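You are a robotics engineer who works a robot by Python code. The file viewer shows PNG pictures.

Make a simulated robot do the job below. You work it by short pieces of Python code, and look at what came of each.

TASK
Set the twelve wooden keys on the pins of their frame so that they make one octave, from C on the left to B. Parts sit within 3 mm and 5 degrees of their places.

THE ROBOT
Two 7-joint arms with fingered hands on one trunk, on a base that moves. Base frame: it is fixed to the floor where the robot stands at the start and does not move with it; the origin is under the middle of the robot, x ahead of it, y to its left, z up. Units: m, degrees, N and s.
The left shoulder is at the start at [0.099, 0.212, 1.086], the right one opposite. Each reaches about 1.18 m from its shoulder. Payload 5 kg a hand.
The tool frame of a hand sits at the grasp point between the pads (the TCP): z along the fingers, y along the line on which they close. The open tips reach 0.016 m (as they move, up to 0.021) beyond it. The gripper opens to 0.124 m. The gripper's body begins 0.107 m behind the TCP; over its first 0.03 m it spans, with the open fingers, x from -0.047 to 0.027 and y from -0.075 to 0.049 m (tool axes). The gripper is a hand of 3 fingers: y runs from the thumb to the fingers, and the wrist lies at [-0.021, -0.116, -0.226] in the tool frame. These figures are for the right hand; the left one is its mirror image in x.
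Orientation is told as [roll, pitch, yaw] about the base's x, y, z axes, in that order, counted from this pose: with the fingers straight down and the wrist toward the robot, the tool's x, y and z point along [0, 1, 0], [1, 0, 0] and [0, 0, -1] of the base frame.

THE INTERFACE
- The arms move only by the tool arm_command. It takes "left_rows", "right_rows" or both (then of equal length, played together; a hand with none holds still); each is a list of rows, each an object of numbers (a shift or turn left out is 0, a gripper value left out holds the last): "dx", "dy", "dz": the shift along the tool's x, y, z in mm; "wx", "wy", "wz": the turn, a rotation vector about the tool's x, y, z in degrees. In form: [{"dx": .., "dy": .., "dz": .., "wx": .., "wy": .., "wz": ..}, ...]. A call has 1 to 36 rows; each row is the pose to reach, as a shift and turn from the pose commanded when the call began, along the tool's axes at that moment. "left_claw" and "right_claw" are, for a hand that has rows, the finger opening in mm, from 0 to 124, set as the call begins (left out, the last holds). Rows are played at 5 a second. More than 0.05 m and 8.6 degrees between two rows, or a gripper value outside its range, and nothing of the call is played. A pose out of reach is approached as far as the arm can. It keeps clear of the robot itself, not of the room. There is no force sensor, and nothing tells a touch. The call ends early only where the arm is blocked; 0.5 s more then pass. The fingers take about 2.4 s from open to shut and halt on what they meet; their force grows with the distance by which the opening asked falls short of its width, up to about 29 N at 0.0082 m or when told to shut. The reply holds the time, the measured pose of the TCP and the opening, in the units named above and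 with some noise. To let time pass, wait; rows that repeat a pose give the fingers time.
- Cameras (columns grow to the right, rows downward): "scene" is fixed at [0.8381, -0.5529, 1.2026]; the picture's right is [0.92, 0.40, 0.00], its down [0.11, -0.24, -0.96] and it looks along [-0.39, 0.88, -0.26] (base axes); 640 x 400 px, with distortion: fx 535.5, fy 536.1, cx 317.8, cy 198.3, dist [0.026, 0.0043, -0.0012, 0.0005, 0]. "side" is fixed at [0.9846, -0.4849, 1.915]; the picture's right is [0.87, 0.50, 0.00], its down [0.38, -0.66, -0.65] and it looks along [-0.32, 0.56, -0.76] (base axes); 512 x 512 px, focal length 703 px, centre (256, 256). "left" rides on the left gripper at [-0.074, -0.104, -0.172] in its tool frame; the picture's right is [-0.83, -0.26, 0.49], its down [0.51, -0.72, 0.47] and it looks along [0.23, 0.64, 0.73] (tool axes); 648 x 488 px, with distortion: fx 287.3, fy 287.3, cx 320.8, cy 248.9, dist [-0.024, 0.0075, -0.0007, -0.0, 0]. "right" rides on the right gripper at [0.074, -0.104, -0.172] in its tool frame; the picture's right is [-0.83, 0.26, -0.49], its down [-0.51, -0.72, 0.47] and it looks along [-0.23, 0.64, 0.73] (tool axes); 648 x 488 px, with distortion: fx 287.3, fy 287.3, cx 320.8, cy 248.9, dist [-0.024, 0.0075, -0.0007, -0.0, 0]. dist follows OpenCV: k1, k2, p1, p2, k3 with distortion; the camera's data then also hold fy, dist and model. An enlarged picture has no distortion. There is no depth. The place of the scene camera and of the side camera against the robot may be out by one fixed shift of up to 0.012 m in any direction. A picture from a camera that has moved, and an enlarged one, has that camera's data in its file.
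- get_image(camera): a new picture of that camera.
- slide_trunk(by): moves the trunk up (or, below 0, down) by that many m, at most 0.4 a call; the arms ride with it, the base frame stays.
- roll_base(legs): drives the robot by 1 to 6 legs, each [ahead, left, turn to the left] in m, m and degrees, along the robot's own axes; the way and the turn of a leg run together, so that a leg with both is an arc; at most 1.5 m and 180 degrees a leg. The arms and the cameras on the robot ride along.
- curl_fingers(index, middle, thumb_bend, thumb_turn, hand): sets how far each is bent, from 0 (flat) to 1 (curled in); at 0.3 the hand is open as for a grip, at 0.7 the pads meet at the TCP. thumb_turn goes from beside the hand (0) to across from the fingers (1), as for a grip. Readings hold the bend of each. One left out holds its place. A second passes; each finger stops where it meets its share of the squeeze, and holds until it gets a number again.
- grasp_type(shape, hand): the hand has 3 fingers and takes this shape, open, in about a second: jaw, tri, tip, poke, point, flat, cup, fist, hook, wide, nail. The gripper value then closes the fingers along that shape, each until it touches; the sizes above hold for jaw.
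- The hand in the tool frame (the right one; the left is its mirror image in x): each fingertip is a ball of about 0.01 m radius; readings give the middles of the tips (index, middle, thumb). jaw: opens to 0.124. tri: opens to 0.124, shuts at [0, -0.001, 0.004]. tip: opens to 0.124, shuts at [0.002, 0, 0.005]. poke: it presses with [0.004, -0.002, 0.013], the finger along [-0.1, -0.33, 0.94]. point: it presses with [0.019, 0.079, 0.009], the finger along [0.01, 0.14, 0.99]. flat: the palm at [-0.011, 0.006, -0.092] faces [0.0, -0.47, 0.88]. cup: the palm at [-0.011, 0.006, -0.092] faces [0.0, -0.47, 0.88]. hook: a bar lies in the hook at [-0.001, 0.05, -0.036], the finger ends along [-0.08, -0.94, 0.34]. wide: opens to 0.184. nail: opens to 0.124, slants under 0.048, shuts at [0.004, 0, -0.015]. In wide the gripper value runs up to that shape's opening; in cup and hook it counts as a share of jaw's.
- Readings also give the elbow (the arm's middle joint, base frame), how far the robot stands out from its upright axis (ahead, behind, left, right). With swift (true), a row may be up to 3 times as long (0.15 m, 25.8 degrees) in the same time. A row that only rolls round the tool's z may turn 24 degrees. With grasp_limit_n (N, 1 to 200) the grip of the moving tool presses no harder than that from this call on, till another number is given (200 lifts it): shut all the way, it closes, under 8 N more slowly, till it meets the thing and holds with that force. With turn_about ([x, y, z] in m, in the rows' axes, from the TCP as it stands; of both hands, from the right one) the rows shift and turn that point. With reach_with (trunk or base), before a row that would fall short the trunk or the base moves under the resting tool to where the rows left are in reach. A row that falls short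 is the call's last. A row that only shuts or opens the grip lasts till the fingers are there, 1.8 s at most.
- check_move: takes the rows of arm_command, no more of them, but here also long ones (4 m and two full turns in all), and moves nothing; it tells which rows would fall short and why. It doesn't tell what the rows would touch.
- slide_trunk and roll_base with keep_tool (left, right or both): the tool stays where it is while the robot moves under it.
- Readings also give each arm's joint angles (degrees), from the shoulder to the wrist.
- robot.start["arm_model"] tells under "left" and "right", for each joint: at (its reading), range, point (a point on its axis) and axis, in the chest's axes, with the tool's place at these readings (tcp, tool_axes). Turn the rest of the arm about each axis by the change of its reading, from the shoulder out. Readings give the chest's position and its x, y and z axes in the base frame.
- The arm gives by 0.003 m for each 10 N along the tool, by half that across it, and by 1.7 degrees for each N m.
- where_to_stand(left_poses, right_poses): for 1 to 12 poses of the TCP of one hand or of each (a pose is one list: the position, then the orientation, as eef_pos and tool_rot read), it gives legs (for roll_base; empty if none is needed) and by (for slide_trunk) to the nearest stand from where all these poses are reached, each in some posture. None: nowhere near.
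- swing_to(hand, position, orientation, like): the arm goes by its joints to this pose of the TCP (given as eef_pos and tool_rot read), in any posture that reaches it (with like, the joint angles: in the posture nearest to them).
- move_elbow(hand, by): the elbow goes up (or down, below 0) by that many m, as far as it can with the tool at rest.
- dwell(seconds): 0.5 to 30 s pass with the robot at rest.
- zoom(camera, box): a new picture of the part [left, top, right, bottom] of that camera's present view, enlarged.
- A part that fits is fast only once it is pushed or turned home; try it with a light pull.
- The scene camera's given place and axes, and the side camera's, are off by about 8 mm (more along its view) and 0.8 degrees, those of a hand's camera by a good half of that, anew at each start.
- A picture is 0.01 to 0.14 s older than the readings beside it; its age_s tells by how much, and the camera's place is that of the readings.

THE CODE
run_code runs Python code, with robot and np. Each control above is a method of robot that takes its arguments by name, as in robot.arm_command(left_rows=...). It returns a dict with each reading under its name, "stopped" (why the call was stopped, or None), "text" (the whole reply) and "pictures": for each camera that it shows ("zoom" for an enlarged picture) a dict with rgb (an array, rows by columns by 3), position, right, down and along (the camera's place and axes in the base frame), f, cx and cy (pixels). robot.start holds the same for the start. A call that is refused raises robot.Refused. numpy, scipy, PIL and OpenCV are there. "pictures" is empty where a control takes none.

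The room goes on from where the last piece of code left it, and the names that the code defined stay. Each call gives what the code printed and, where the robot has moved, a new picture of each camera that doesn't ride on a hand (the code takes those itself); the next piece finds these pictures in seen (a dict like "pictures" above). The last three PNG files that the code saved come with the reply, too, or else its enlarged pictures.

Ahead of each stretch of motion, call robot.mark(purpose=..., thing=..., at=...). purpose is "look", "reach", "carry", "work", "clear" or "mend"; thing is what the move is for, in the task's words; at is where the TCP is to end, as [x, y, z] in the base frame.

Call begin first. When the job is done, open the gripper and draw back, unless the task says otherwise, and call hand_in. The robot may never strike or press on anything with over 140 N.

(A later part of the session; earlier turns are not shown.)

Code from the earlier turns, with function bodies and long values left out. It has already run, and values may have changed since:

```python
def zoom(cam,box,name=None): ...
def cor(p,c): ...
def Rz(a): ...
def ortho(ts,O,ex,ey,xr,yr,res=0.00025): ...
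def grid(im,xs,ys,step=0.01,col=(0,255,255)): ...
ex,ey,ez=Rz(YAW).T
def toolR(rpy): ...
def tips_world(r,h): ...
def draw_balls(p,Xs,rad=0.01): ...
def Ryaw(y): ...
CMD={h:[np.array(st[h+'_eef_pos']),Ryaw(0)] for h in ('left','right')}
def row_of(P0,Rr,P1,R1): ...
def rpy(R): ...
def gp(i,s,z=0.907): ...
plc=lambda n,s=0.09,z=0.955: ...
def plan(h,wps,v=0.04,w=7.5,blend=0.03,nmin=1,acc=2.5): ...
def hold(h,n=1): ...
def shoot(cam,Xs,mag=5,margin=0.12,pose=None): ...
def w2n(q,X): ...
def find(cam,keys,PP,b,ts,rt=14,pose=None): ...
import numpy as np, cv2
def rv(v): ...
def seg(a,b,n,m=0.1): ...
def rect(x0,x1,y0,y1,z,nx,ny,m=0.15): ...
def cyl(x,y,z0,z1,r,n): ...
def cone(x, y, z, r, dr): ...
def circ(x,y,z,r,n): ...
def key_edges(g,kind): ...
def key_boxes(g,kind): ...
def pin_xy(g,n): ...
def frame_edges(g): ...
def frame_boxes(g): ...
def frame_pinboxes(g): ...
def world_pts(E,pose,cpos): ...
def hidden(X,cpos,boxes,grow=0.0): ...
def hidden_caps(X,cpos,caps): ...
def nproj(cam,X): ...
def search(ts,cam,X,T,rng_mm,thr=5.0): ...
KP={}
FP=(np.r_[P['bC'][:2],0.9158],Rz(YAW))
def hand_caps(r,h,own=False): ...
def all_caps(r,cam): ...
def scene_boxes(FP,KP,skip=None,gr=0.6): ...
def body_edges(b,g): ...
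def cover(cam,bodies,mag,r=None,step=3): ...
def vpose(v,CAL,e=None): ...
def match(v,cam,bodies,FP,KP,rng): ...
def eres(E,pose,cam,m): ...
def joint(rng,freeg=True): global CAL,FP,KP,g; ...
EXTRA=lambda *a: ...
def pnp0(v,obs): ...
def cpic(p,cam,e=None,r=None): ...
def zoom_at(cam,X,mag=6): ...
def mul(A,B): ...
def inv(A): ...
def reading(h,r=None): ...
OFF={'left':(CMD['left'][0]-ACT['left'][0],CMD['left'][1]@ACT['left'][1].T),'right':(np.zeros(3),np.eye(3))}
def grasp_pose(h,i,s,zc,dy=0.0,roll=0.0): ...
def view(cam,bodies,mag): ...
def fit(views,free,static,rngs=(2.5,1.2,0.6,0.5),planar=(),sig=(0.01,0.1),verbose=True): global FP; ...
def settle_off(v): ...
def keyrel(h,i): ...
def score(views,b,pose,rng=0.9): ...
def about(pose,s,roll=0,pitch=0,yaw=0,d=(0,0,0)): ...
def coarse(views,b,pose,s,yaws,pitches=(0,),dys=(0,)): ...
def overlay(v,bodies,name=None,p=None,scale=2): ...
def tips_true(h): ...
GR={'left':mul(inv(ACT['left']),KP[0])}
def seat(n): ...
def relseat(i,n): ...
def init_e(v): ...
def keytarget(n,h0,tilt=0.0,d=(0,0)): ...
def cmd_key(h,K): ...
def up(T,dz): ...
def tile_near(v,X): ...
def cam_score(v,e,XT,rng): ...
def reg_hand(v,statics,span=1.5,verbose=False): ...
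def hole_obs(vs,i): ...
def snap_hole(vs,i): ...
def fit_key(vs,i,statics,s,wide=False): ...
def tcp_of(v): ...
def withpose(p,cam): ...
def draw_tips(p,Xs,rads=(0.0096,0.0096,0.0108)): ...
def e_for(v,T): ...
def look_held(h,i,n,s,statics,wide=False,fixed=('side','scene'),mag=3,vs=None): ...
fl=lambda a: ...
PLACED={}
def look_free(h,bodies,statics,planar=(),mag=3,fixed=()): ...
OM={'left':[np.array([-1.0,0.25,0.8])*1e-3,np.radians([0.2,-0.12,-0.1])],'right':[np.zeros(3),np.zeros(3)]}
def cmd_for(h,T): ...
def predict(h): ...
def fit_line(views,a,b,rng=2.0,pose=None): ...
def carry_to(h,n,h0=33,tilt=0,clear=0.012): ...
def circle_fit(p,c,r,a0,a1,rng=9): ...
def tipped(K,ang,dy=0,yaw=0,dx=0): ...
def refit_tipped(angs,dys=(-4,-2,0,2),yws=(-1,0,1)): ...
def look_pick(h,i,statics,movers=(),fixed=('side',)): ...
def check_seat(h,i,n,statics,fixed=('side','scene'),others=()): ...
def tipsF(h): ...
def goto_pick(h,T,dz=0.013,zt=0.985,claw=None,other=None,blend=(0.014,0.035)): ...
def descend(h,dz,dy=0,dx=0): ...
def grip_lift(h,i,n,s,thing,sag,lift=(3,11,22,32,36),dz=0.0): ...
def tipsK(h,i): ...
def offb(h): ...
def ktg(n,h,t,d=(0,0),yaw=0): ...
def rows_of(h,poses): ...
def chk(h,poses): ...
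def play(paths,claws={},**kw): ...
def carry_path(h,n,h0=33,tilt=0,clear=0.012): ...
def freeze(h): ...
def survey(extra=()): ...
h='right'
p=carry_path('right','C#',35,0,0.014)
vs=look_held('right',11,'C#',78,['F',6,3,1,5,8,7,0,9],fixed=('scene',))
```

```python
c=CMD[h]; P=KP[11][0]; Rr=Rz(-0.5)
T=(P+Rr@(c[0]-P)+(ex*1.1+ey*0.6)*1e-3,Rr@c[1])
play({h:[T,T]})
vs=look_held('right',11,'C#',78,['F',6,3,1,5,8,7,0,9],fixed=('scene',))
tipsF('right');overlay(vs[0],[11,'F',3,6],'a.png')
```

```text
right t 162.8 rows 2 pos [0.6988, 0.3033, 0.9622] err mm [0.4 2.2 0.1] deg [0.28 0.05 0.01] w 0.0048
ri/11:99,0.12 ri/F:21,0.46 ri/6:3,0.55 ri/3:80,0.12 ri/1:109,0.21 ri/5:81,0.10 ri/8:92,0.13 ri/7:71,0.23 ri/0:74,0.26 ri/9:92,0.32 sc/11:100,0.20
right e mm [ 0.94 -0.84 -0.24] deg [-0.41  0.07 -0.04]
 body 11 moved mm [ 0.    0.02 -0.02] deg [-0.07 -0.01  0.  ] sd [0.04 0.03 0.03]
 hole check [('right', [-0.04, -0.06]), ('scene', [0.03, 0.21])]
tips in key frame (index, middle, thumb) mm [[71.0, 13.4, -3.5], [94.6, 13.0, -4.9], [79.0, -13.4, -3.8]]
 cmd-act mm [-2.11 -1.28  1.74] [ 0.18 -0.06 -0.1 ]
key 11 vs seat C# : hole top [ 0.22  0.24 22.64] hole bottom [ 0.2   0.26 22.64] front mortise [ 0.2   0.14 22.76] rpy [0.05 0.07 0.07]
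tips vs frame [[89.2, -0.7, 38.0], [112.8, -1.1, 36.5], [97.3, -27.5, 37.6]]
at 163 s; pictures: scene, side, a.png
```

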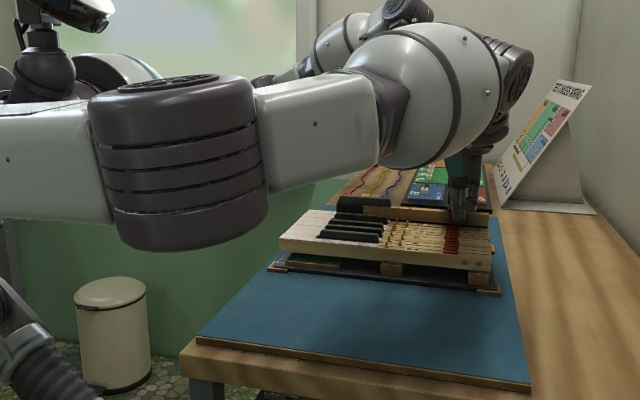

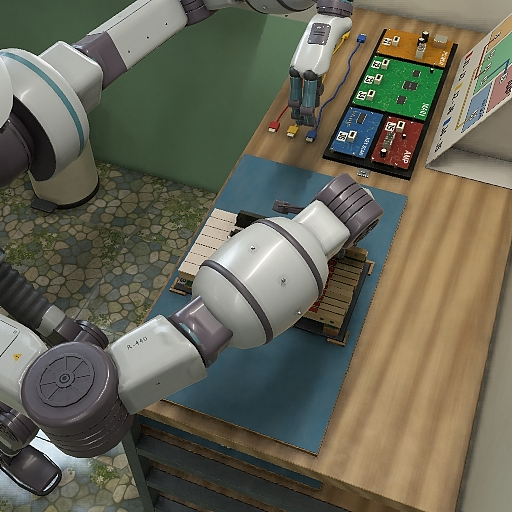

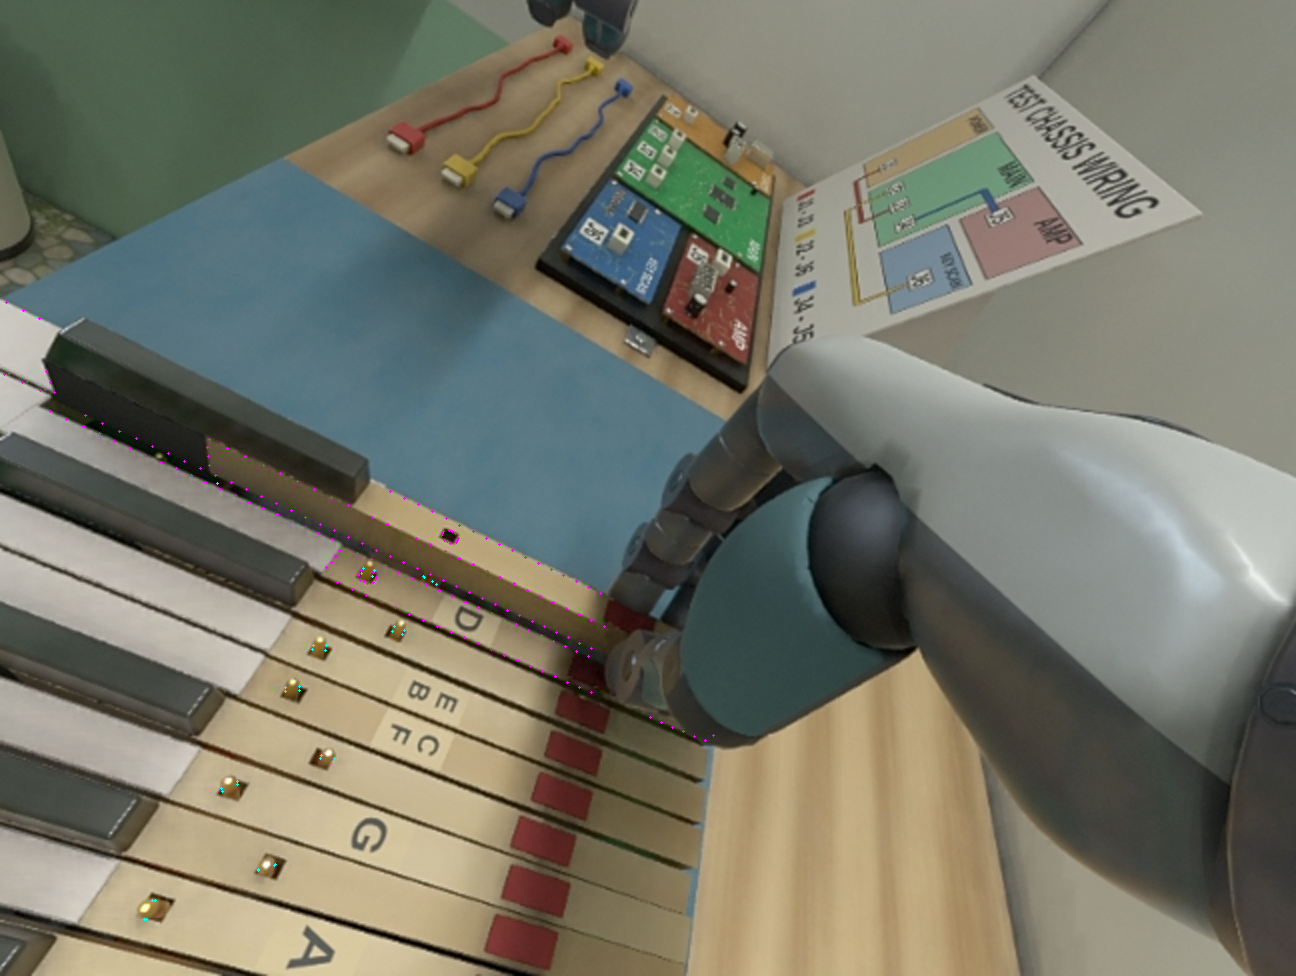

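```python
freeze(h); OM[h][0][2]=0.0012
play({h:[cmd_key(h,ktg('C#',z,t,(0.1,0),0.1)) for z,t in ((21.6,0.7),(19.8,1.8),(17.8,2.9),(16.4,3.6),(16,3.8))]})
vs=look_held('right',11,'C#',78,['F',6,3,1,5,8,7,0,9],fixed=('scene',))
tipsF('right');overlay(vs[0],[11,'F',3,6],'a.png')
```

```text
right t 164.3 rows 5 pos [0.6971, 0.301, 0.9597] err mm [-0.2  0.2 -0.8] deg [0.04 0.49 0.03] w 0.0048
ri/11:65,0.13 ri/F:18,0.42 ri/6:29,0.29 ri/3:75,0.10 ri/1:105,0.24 ri/5:77,0.11 ri/8:89,0.10 ri/7:68,0.24 ri/0:70,0.32 ri/9:95,0.33 sc/11:79,0.16
right e mm [ 1.5  -1.03 -0.27] deg [-0.44 -0.08 -0.03]
 body 11 moved mm [ 0.03  0.01 -0.04] deg [-0.01 -0.03  0.05] sd [0.04 0.03 0.04]
 hole check [('right', [-0.02, -0.02]), ('scene', [-0.05, 0.12])]
tips in key frame (index, middle, thumb) mm [[71.1, 13.4, -3.5], [94.6, 13.0, -4.9], [79.1, -13.4, -3.7]]
 cmd-act mm [-2.22 -0.65  1.33] [ 0.31 -0.34 -0.03]
key 11 vs seat C# : hole top [-0.8  -0.55 16.64] hole bottom [ 0.32 -0.52 16.67] front mortise [ 0.5  -0.54 10.86] rpy [ 0.08 -3.4   0.01]
tips vs frame [[88.3, -1.5, 36.3], [112.0, -2.0, 36.3], [96.4, -28.3, 36.5]]
at 164 s; pictures: scene, side, a.png
```

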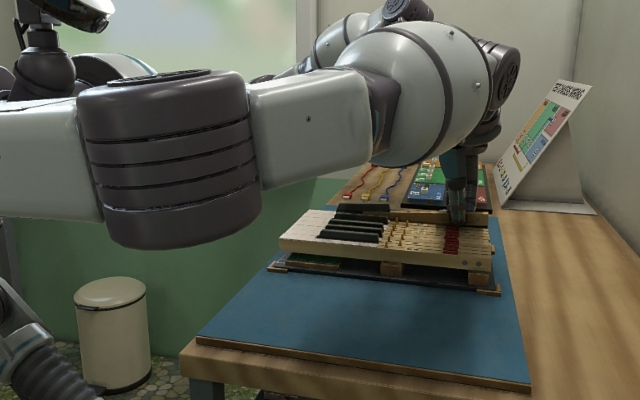

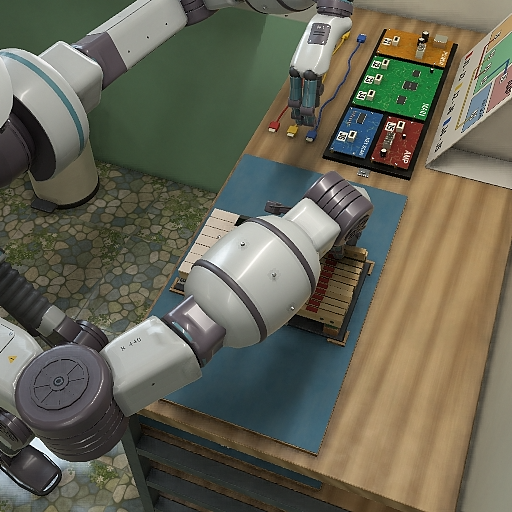

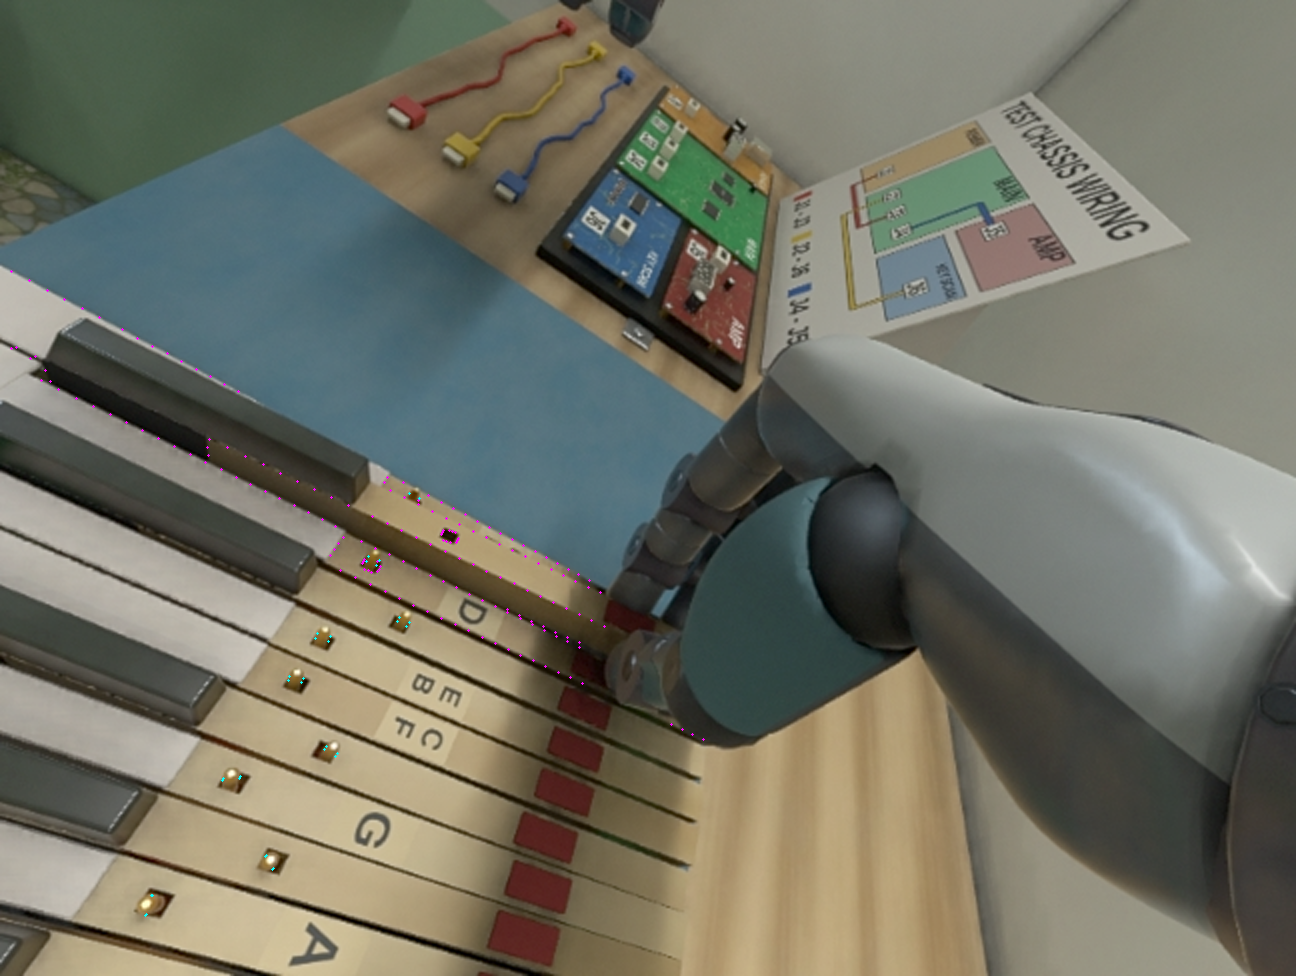

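```python
OM[h]=[np.array([-2.2,-0.9,1.2])*1e-3,np.radians([0.25,-0.35,-0.05])]
play({h:[cmd_key(h,ktg('C#',z,t,(0.0,0),0.0)) for z,t in ((15.6,3.9),(14.2,4.5),(12.8,5.1),(12.2,5.35))]})
vs=look_held('right',11,'C#',78,['F',6,3,1,5,8,7,0,9],fixed=('scene',))
tipsF('right');overlay(vs[0],[11,'F',3,6],'a.png')
```

```text
right t 165.3 rows 4 pos [0.6978, 0.3024, 0.9581] err mm [ 1.   1.2 -0.5] deg [ 0.16 -0.05  0.05] w 0.0049
ri/11:54,0.30 ri/F:22,0.47 ri/6:46,0.16 ri/3:73,0.10 ri/1:98,0.23 ri/5:78,0.13 ri/8:85,0.10 ri/7:65,0.19 ri/0:69,0.39 ri/9:89,0.42 sc/11:69,0.12
right e mm [ 0.03 -0.09  1.44] deg [-0.3   0.17 -0.02]
 body 11 moved mm [ 0.06  0.01 -0.02] deg [0.06 0.01 0.06] sd [0.04 0.04 0.04]
 hole check [('right', [-0.09, 0.05]), ('scene', [-0.03, 0.01])]
tips in key frame (index, middle, thumb) mm [[71.1, 13.3, -3.2], [94.6, 12.9, -4.5], [79.1, -13.5, -3.4]]
 cmd-act mm [-2.37 -0.58  0.81] [ 0.16 -0.08 -0.1 ]
key 11 vs seat C# : hole top [-0.8  -0.17 12.3 ] hole bottom [ 0.96 -0.09 12.38] front mortise [ 1.39 -0.22  3.26] rpy [ 0.24 -5.34  0.08]
tips vs frame [[88.2, -1.2, 34.7], [111.8, -1.6, 35.6], [96.3, -28.0, 35.1]]
at 165 s; pictures: scene, side, a.png
```

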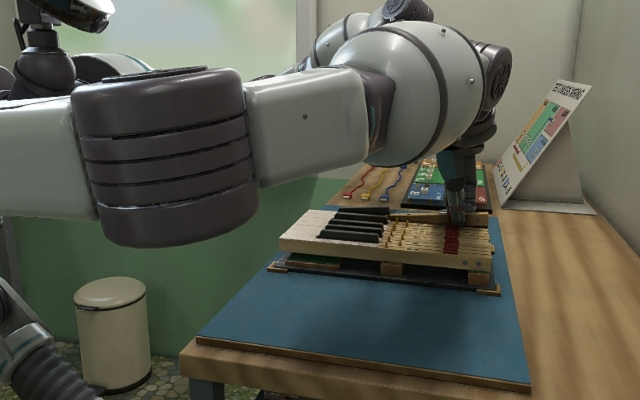

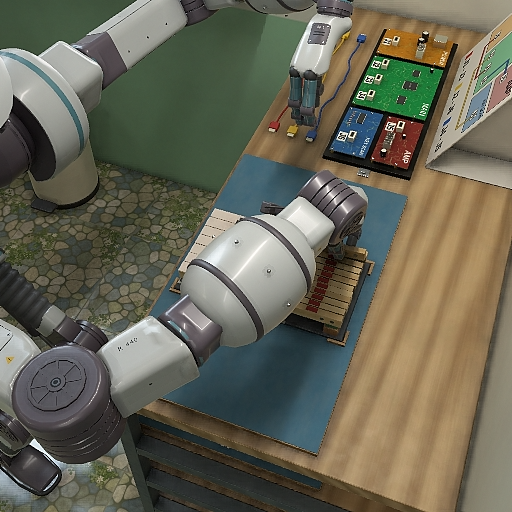

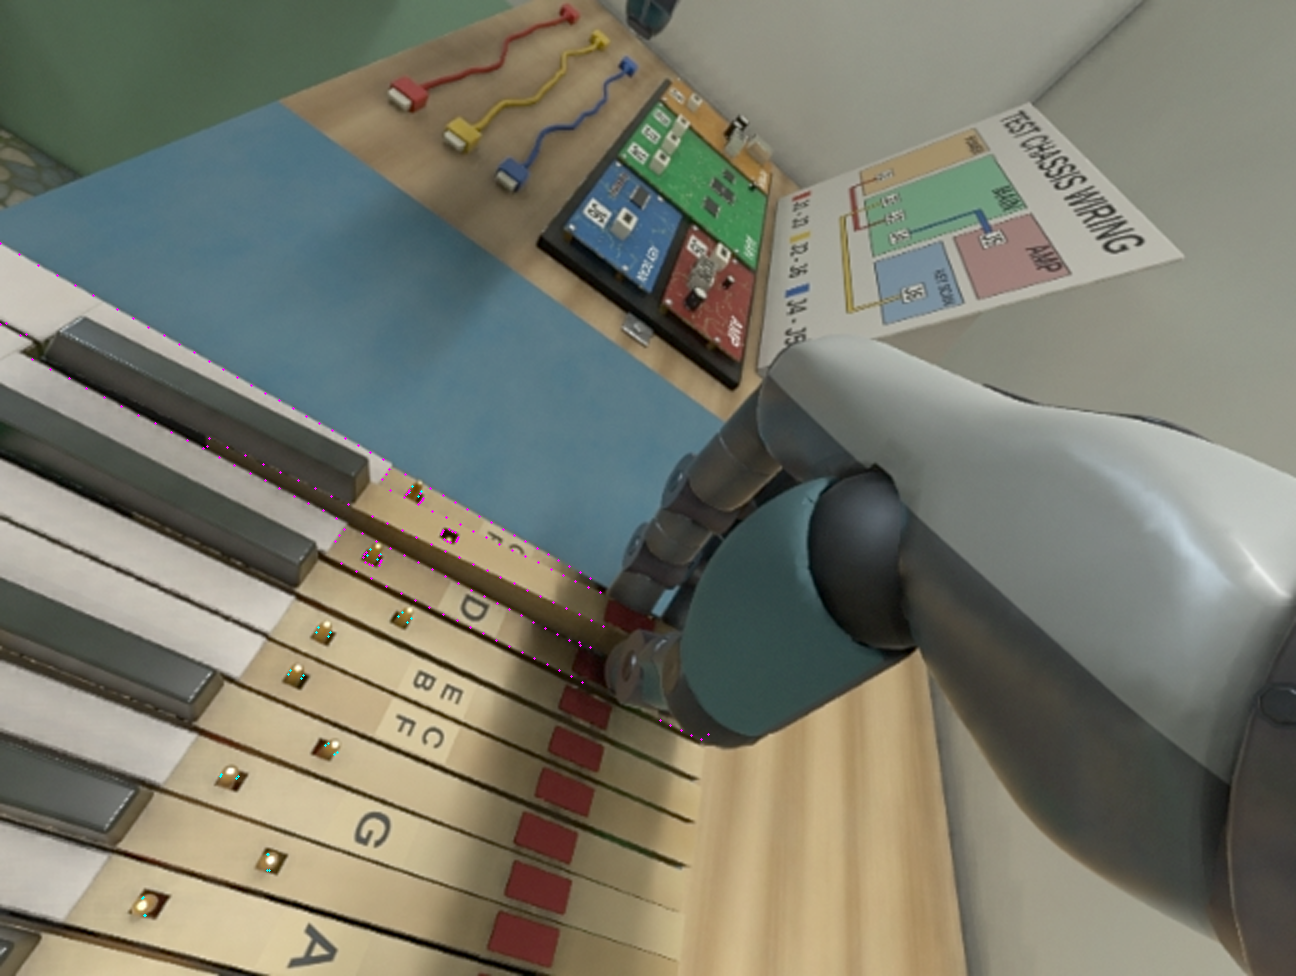

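```python
c=CMD[h]
robot.mark(purpose='clear',thing='black key (C sharp)',at=fl(c[0]+[0,0,0.010]))
play({h:[(c[0]+ez*d*1e-3,c[1]) for d in (0,0,0.5,4,10)]},{h:19})
vs=check_seat('right',11,'C#',['F',6,3,1,5,8,7,0,9],others=(3,6))
overlay(vs[0],[11,'F',3,6],'a.png')
```

```text
right t 167.5 rows 5 pos [0.6974, 0.3034, 0.9695] err mm [0.6 2.2 0.9] deg [ 0.16 -0.05  0.05] w 0.0192
[(42.3, 0.0, 1.5), (42.3, 0.0, 0.0), (39.3, 2.0, 0.0)]
ri/11:56,0.09 ri/3:79,0.11 ri/6:72,0.08 ri/F:24,0.37 ri/1:103,0.17 ri/5:80,0.10 ri/8:87,0.10 ri/7:67,0.16 ri/0:72,0.35 ri/9:90,0.34 si/11:18,0.32 si/3:23,0.13 si/6:26,0.25 sc/11:59,0.42 sc/3:56,0.15 sc/6:59,0.23
right e mm [ 1.05 -2.22  0.86] deg [-0.45  0.07  0.01]
 body 11 moved mm [ 0.7  -0.12  0.17] deg [ 1.1   1.15 -0.23] sd [0.04 0.05 0.07]
 body 3 moved mm [ 0.01  0.03 -0.09] deg [-0.11  0.02  0.02] sd [0.03 0.04 0.05]
 body 6 moved mm [ 0.01 -0.08 -0.03] deg [-0.11 -0.04 -0.03] sd [0.04 0.05 0.05]
key 11 vs seat C# : hole top [ 0.67 -0.23  0.17] hole bottom [0.85 0.19 0.17] front mortise [ 0.85  0.62 -0.73] rpy [ 1.26 -0.53 -0.26]
key 3 vs seat D : hole top [0.22 0.04 0.18] hole bottom [ 0.19 -0.    0.18] front mortise [ 0.2  -0.82  0.34] rpy [-0.13  0.07  0.35]
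key 6 vs seat C : hole top [0.66 0.01 0.33] hole bottom [0.64 0.01 0.33] front mortise [ 0.68 -0.8   0.47] rpy [0.01 0.06 0.35]
at 168 s; pictures: scene, side, a.png
```

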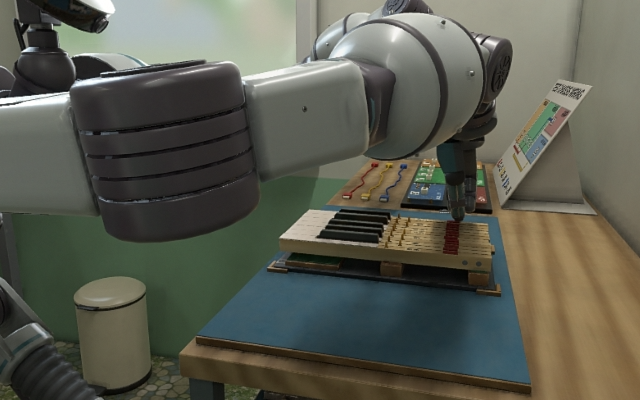

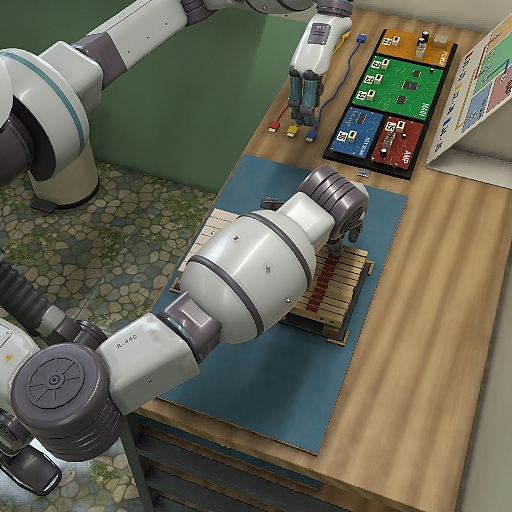

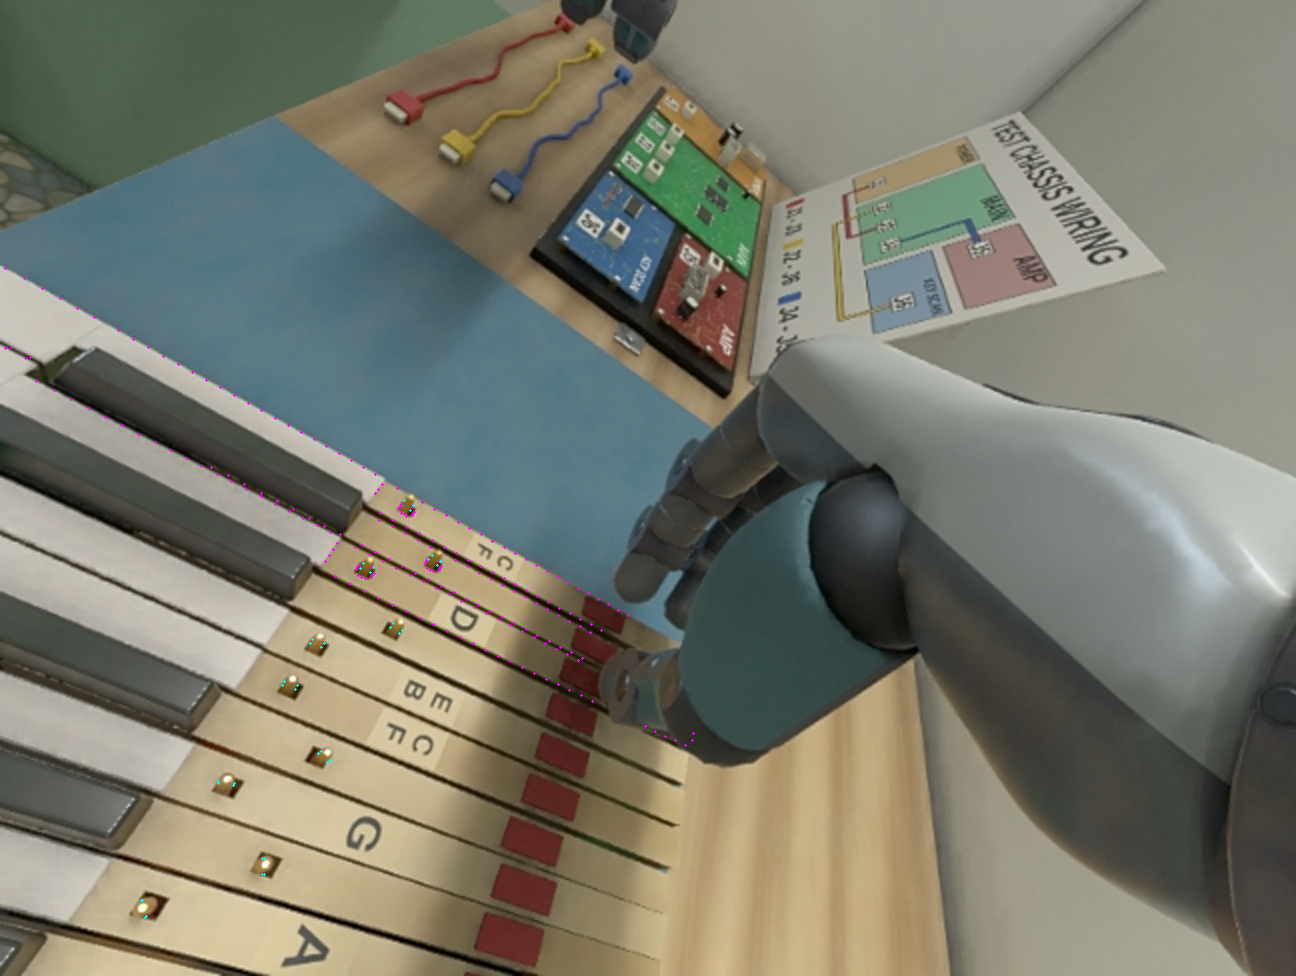

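```python
c=CMD['right']; E=np.array([0.55,-0.08,1.07])
pr=plan('right',[(c[0]+[0,0,0.05],c[1]),(E,Ryaw(60))],blend=[0.03]); t=chk('right',pr); print(len(pr),t)
assert t.startswith('every')
robot.mark(purpose='clear',thing='keys',at=fl(E))
r=play({'right':pr},{'right':45}); print(r['right_elbow'])
vs=survey()
overlay(vs[0],list(PLACED)+['F'],'a.png')
z=zoom('side',[160,190,390,420],'b.png'); z=zoom('scene',[255,170,515,330],'c.png')
```

```text
14 every row is in reach
right fingertips at the last pose, as now bent (base frame): [[0.552, -0.058, 1.066], [0.574, -0.07, 1.065], [0.54, -0.096, 1.068]]
right t 170.7 rows 14 pos [0.55, -0.0809, 1.0689] err mm [ 0.  -0.9 -1.1] deg [0. 0. 0.] w 0.0443
[0.3617, -0.5976, 1.1976]
key 6 vs seat C : hole top [0.57 0.54 0.26] hole bottom [0.55 0.61 0.26] front mortise [ 0.59 -0.26  0.34] rpy [0.2  0.04 0.37]
key 11 vs seat C# : hole top [0.6  0.26 0.11] hole bottom [0.69 0.61 0.11] front mortise [ 0.69  0.83 -0.35] rpy [ 1.08 -0.27 -0.13]
key 3 vs seat D : hole top [0.12 0.45 0.17] hole bottom [0.1  0.45 0.17] front mortise [ 0.1  -0.43  0.3 ] rpy [0.01 0.06 0.38]
key 5 vs seat D# : hole top [-0.35  0.15  0.22] hole bottom [-0.34  0.16  0.22] front mortise [-0.34 -0.24  0.17] rpy [ 0.04 -0.03  0.24]
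key 1 vs seat E : hole top [0.6  0.19 0.22] hole bottom [0.59 0.22 0.22] front mortise [ 0.57 -0.37  0.27] rpy [0.11 0.01 0.25]
key 8 vs seat F : hole top [0.81 0.12 0.17] hole bottom [0.8  0.13 0.17] front mortise [ 0.81 -0.02  0.24] rpy [0.01 0.03 0.06]
key 7 vs seat F# : hole top [-1.12  0.26  0.08] hole bottom [-1.1   0.4   0.08] front mortise [-1.1   1.13 -0.02] rpy [ 0.44 -0.06 -0.42]
key 0 vs seat G : hole top [0.95 0.25 0.12] hole bottom [0.93 0.3  0.12] front mortise [ 0.94 -0.34  0.23] rpy [0.13 0.05 0.28]
key 9 vs seat G# : hole top [0.93 0.48 0.63] hole bottom [0.9  0.7  0.63] front mortise [ 0.91 -0.3   0.77] rpy [0.65 0.08 0.59]
key 10 vs seat A : hole top [0.82 0.86 0.16] hole bottom [0.83 0.81 0.16] front mortise [0.83 0.45 0.07] rpy [-0.14 -0.04  0.16]
key 2 vs seat A# : hole top [-0.23  0.36  0.19] hole bottom [-0.23  0.4   0.19] front mortise [-0.23 -0.09  0.16] rpy [ 0.13 -0.02  0.29]
key 4 vs seat B : hole top [0.12 0.58 0.16] hole bottom [0.12 0.62 0.16] front mortise [0.13 0.8  0.18] rpy [ 0.11  0.   -0.08]
frame [0.6028 0.2996 0.9183] [0.   0.   8.83]
at 171 s; pictures: scene, side, a.png, b.png, c.png
```

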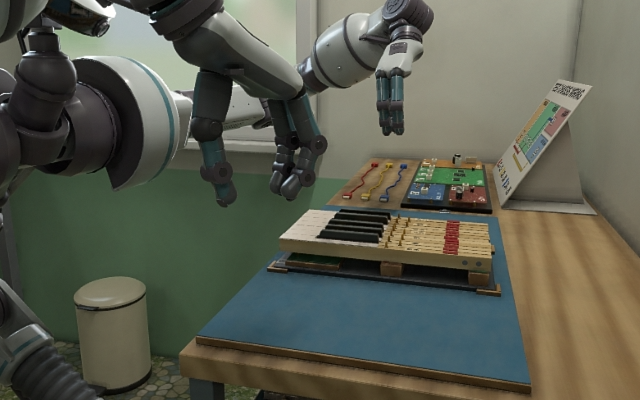

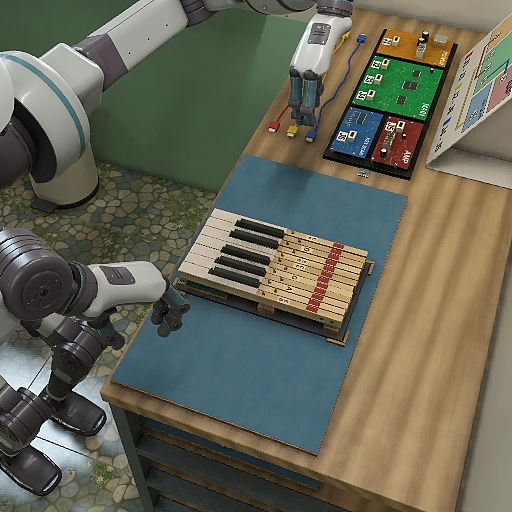

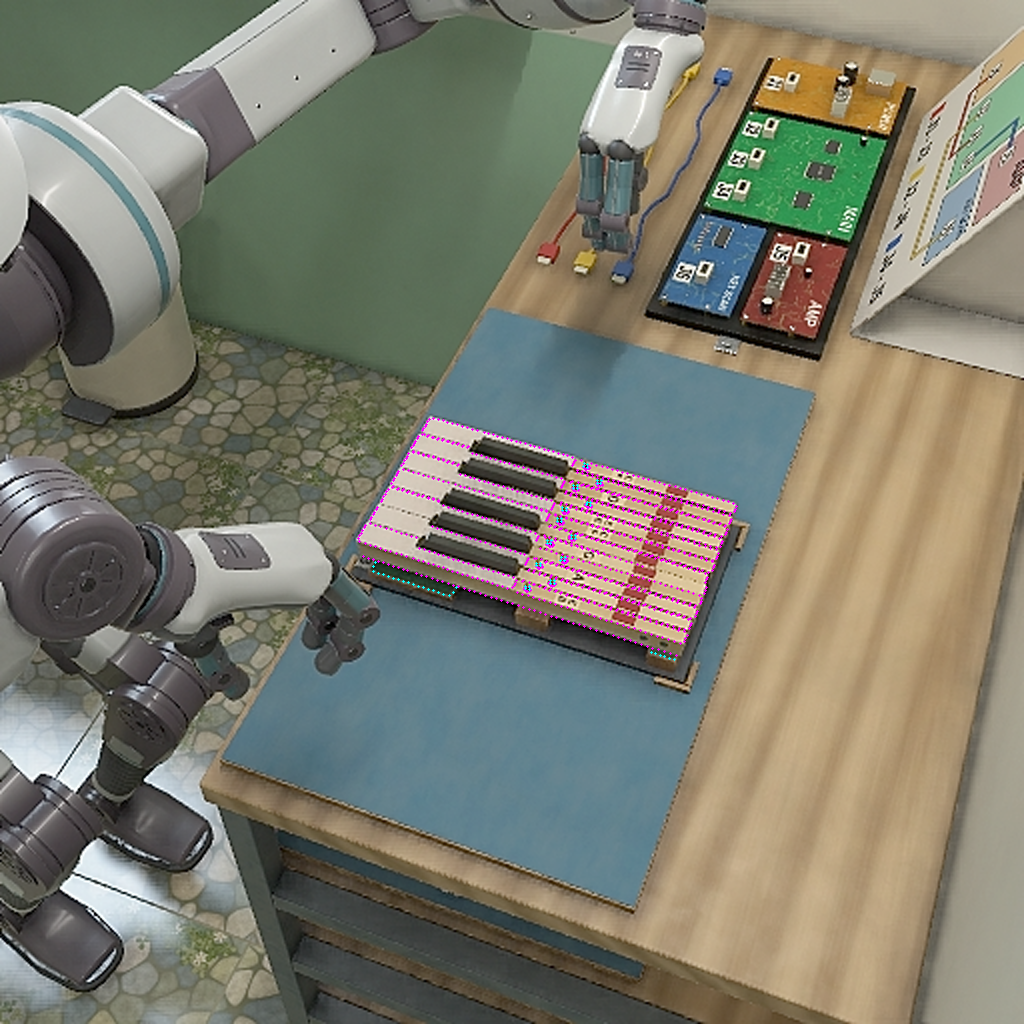

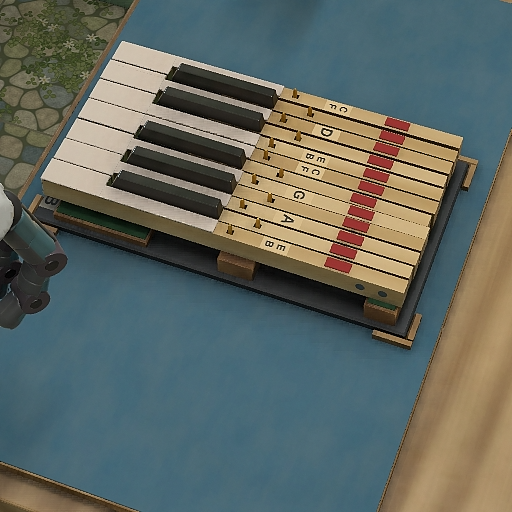

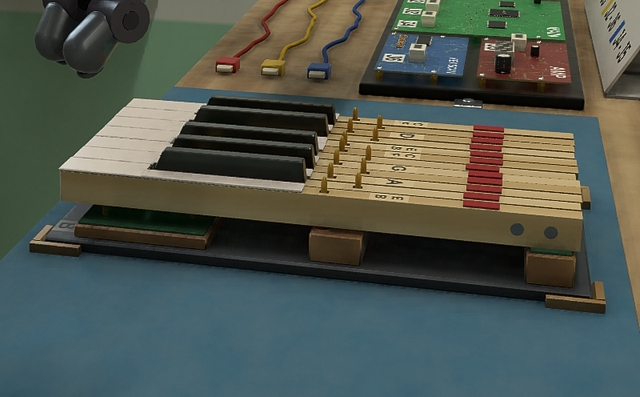

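```python
from PIL import Image
a=robot.start['pictures']['side']['rgb']; b=robot.get_image(camera='side')['pictures']['side']['rgb']
Image.fromarray(np.hstack([a,b])).save('a.png')
z=zoom('side',[170,195,300,325],'b.png'); z=zoom('side',[265,215,385,335],'c.png')
```

```text
at 171 s; pictures: a.png, b.png, c.png
```

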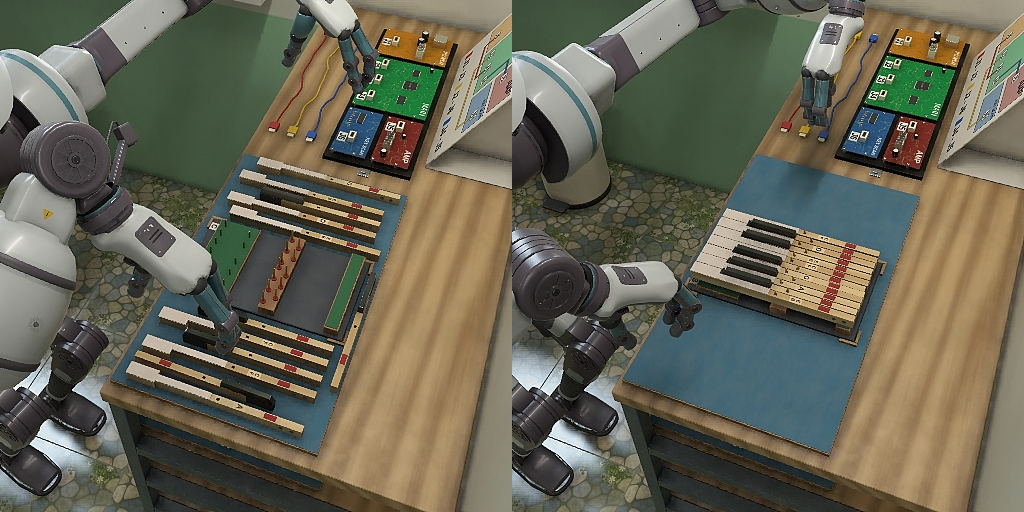

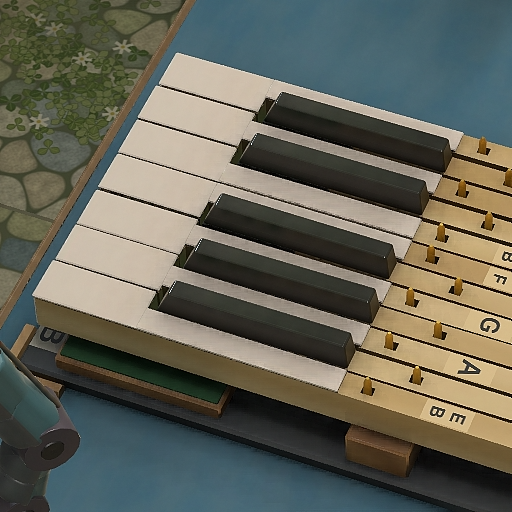

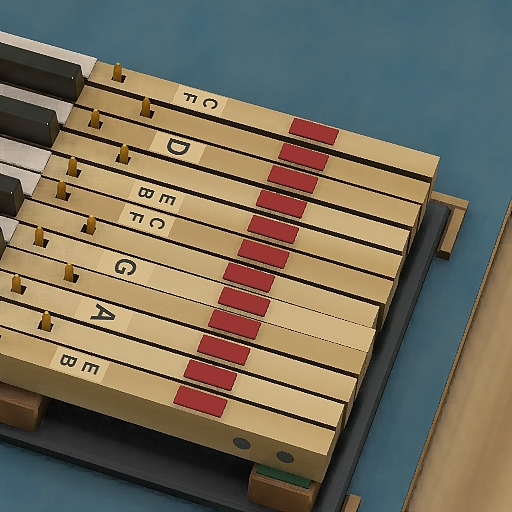

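Request:
hand_in()

```text
Handed in.
```

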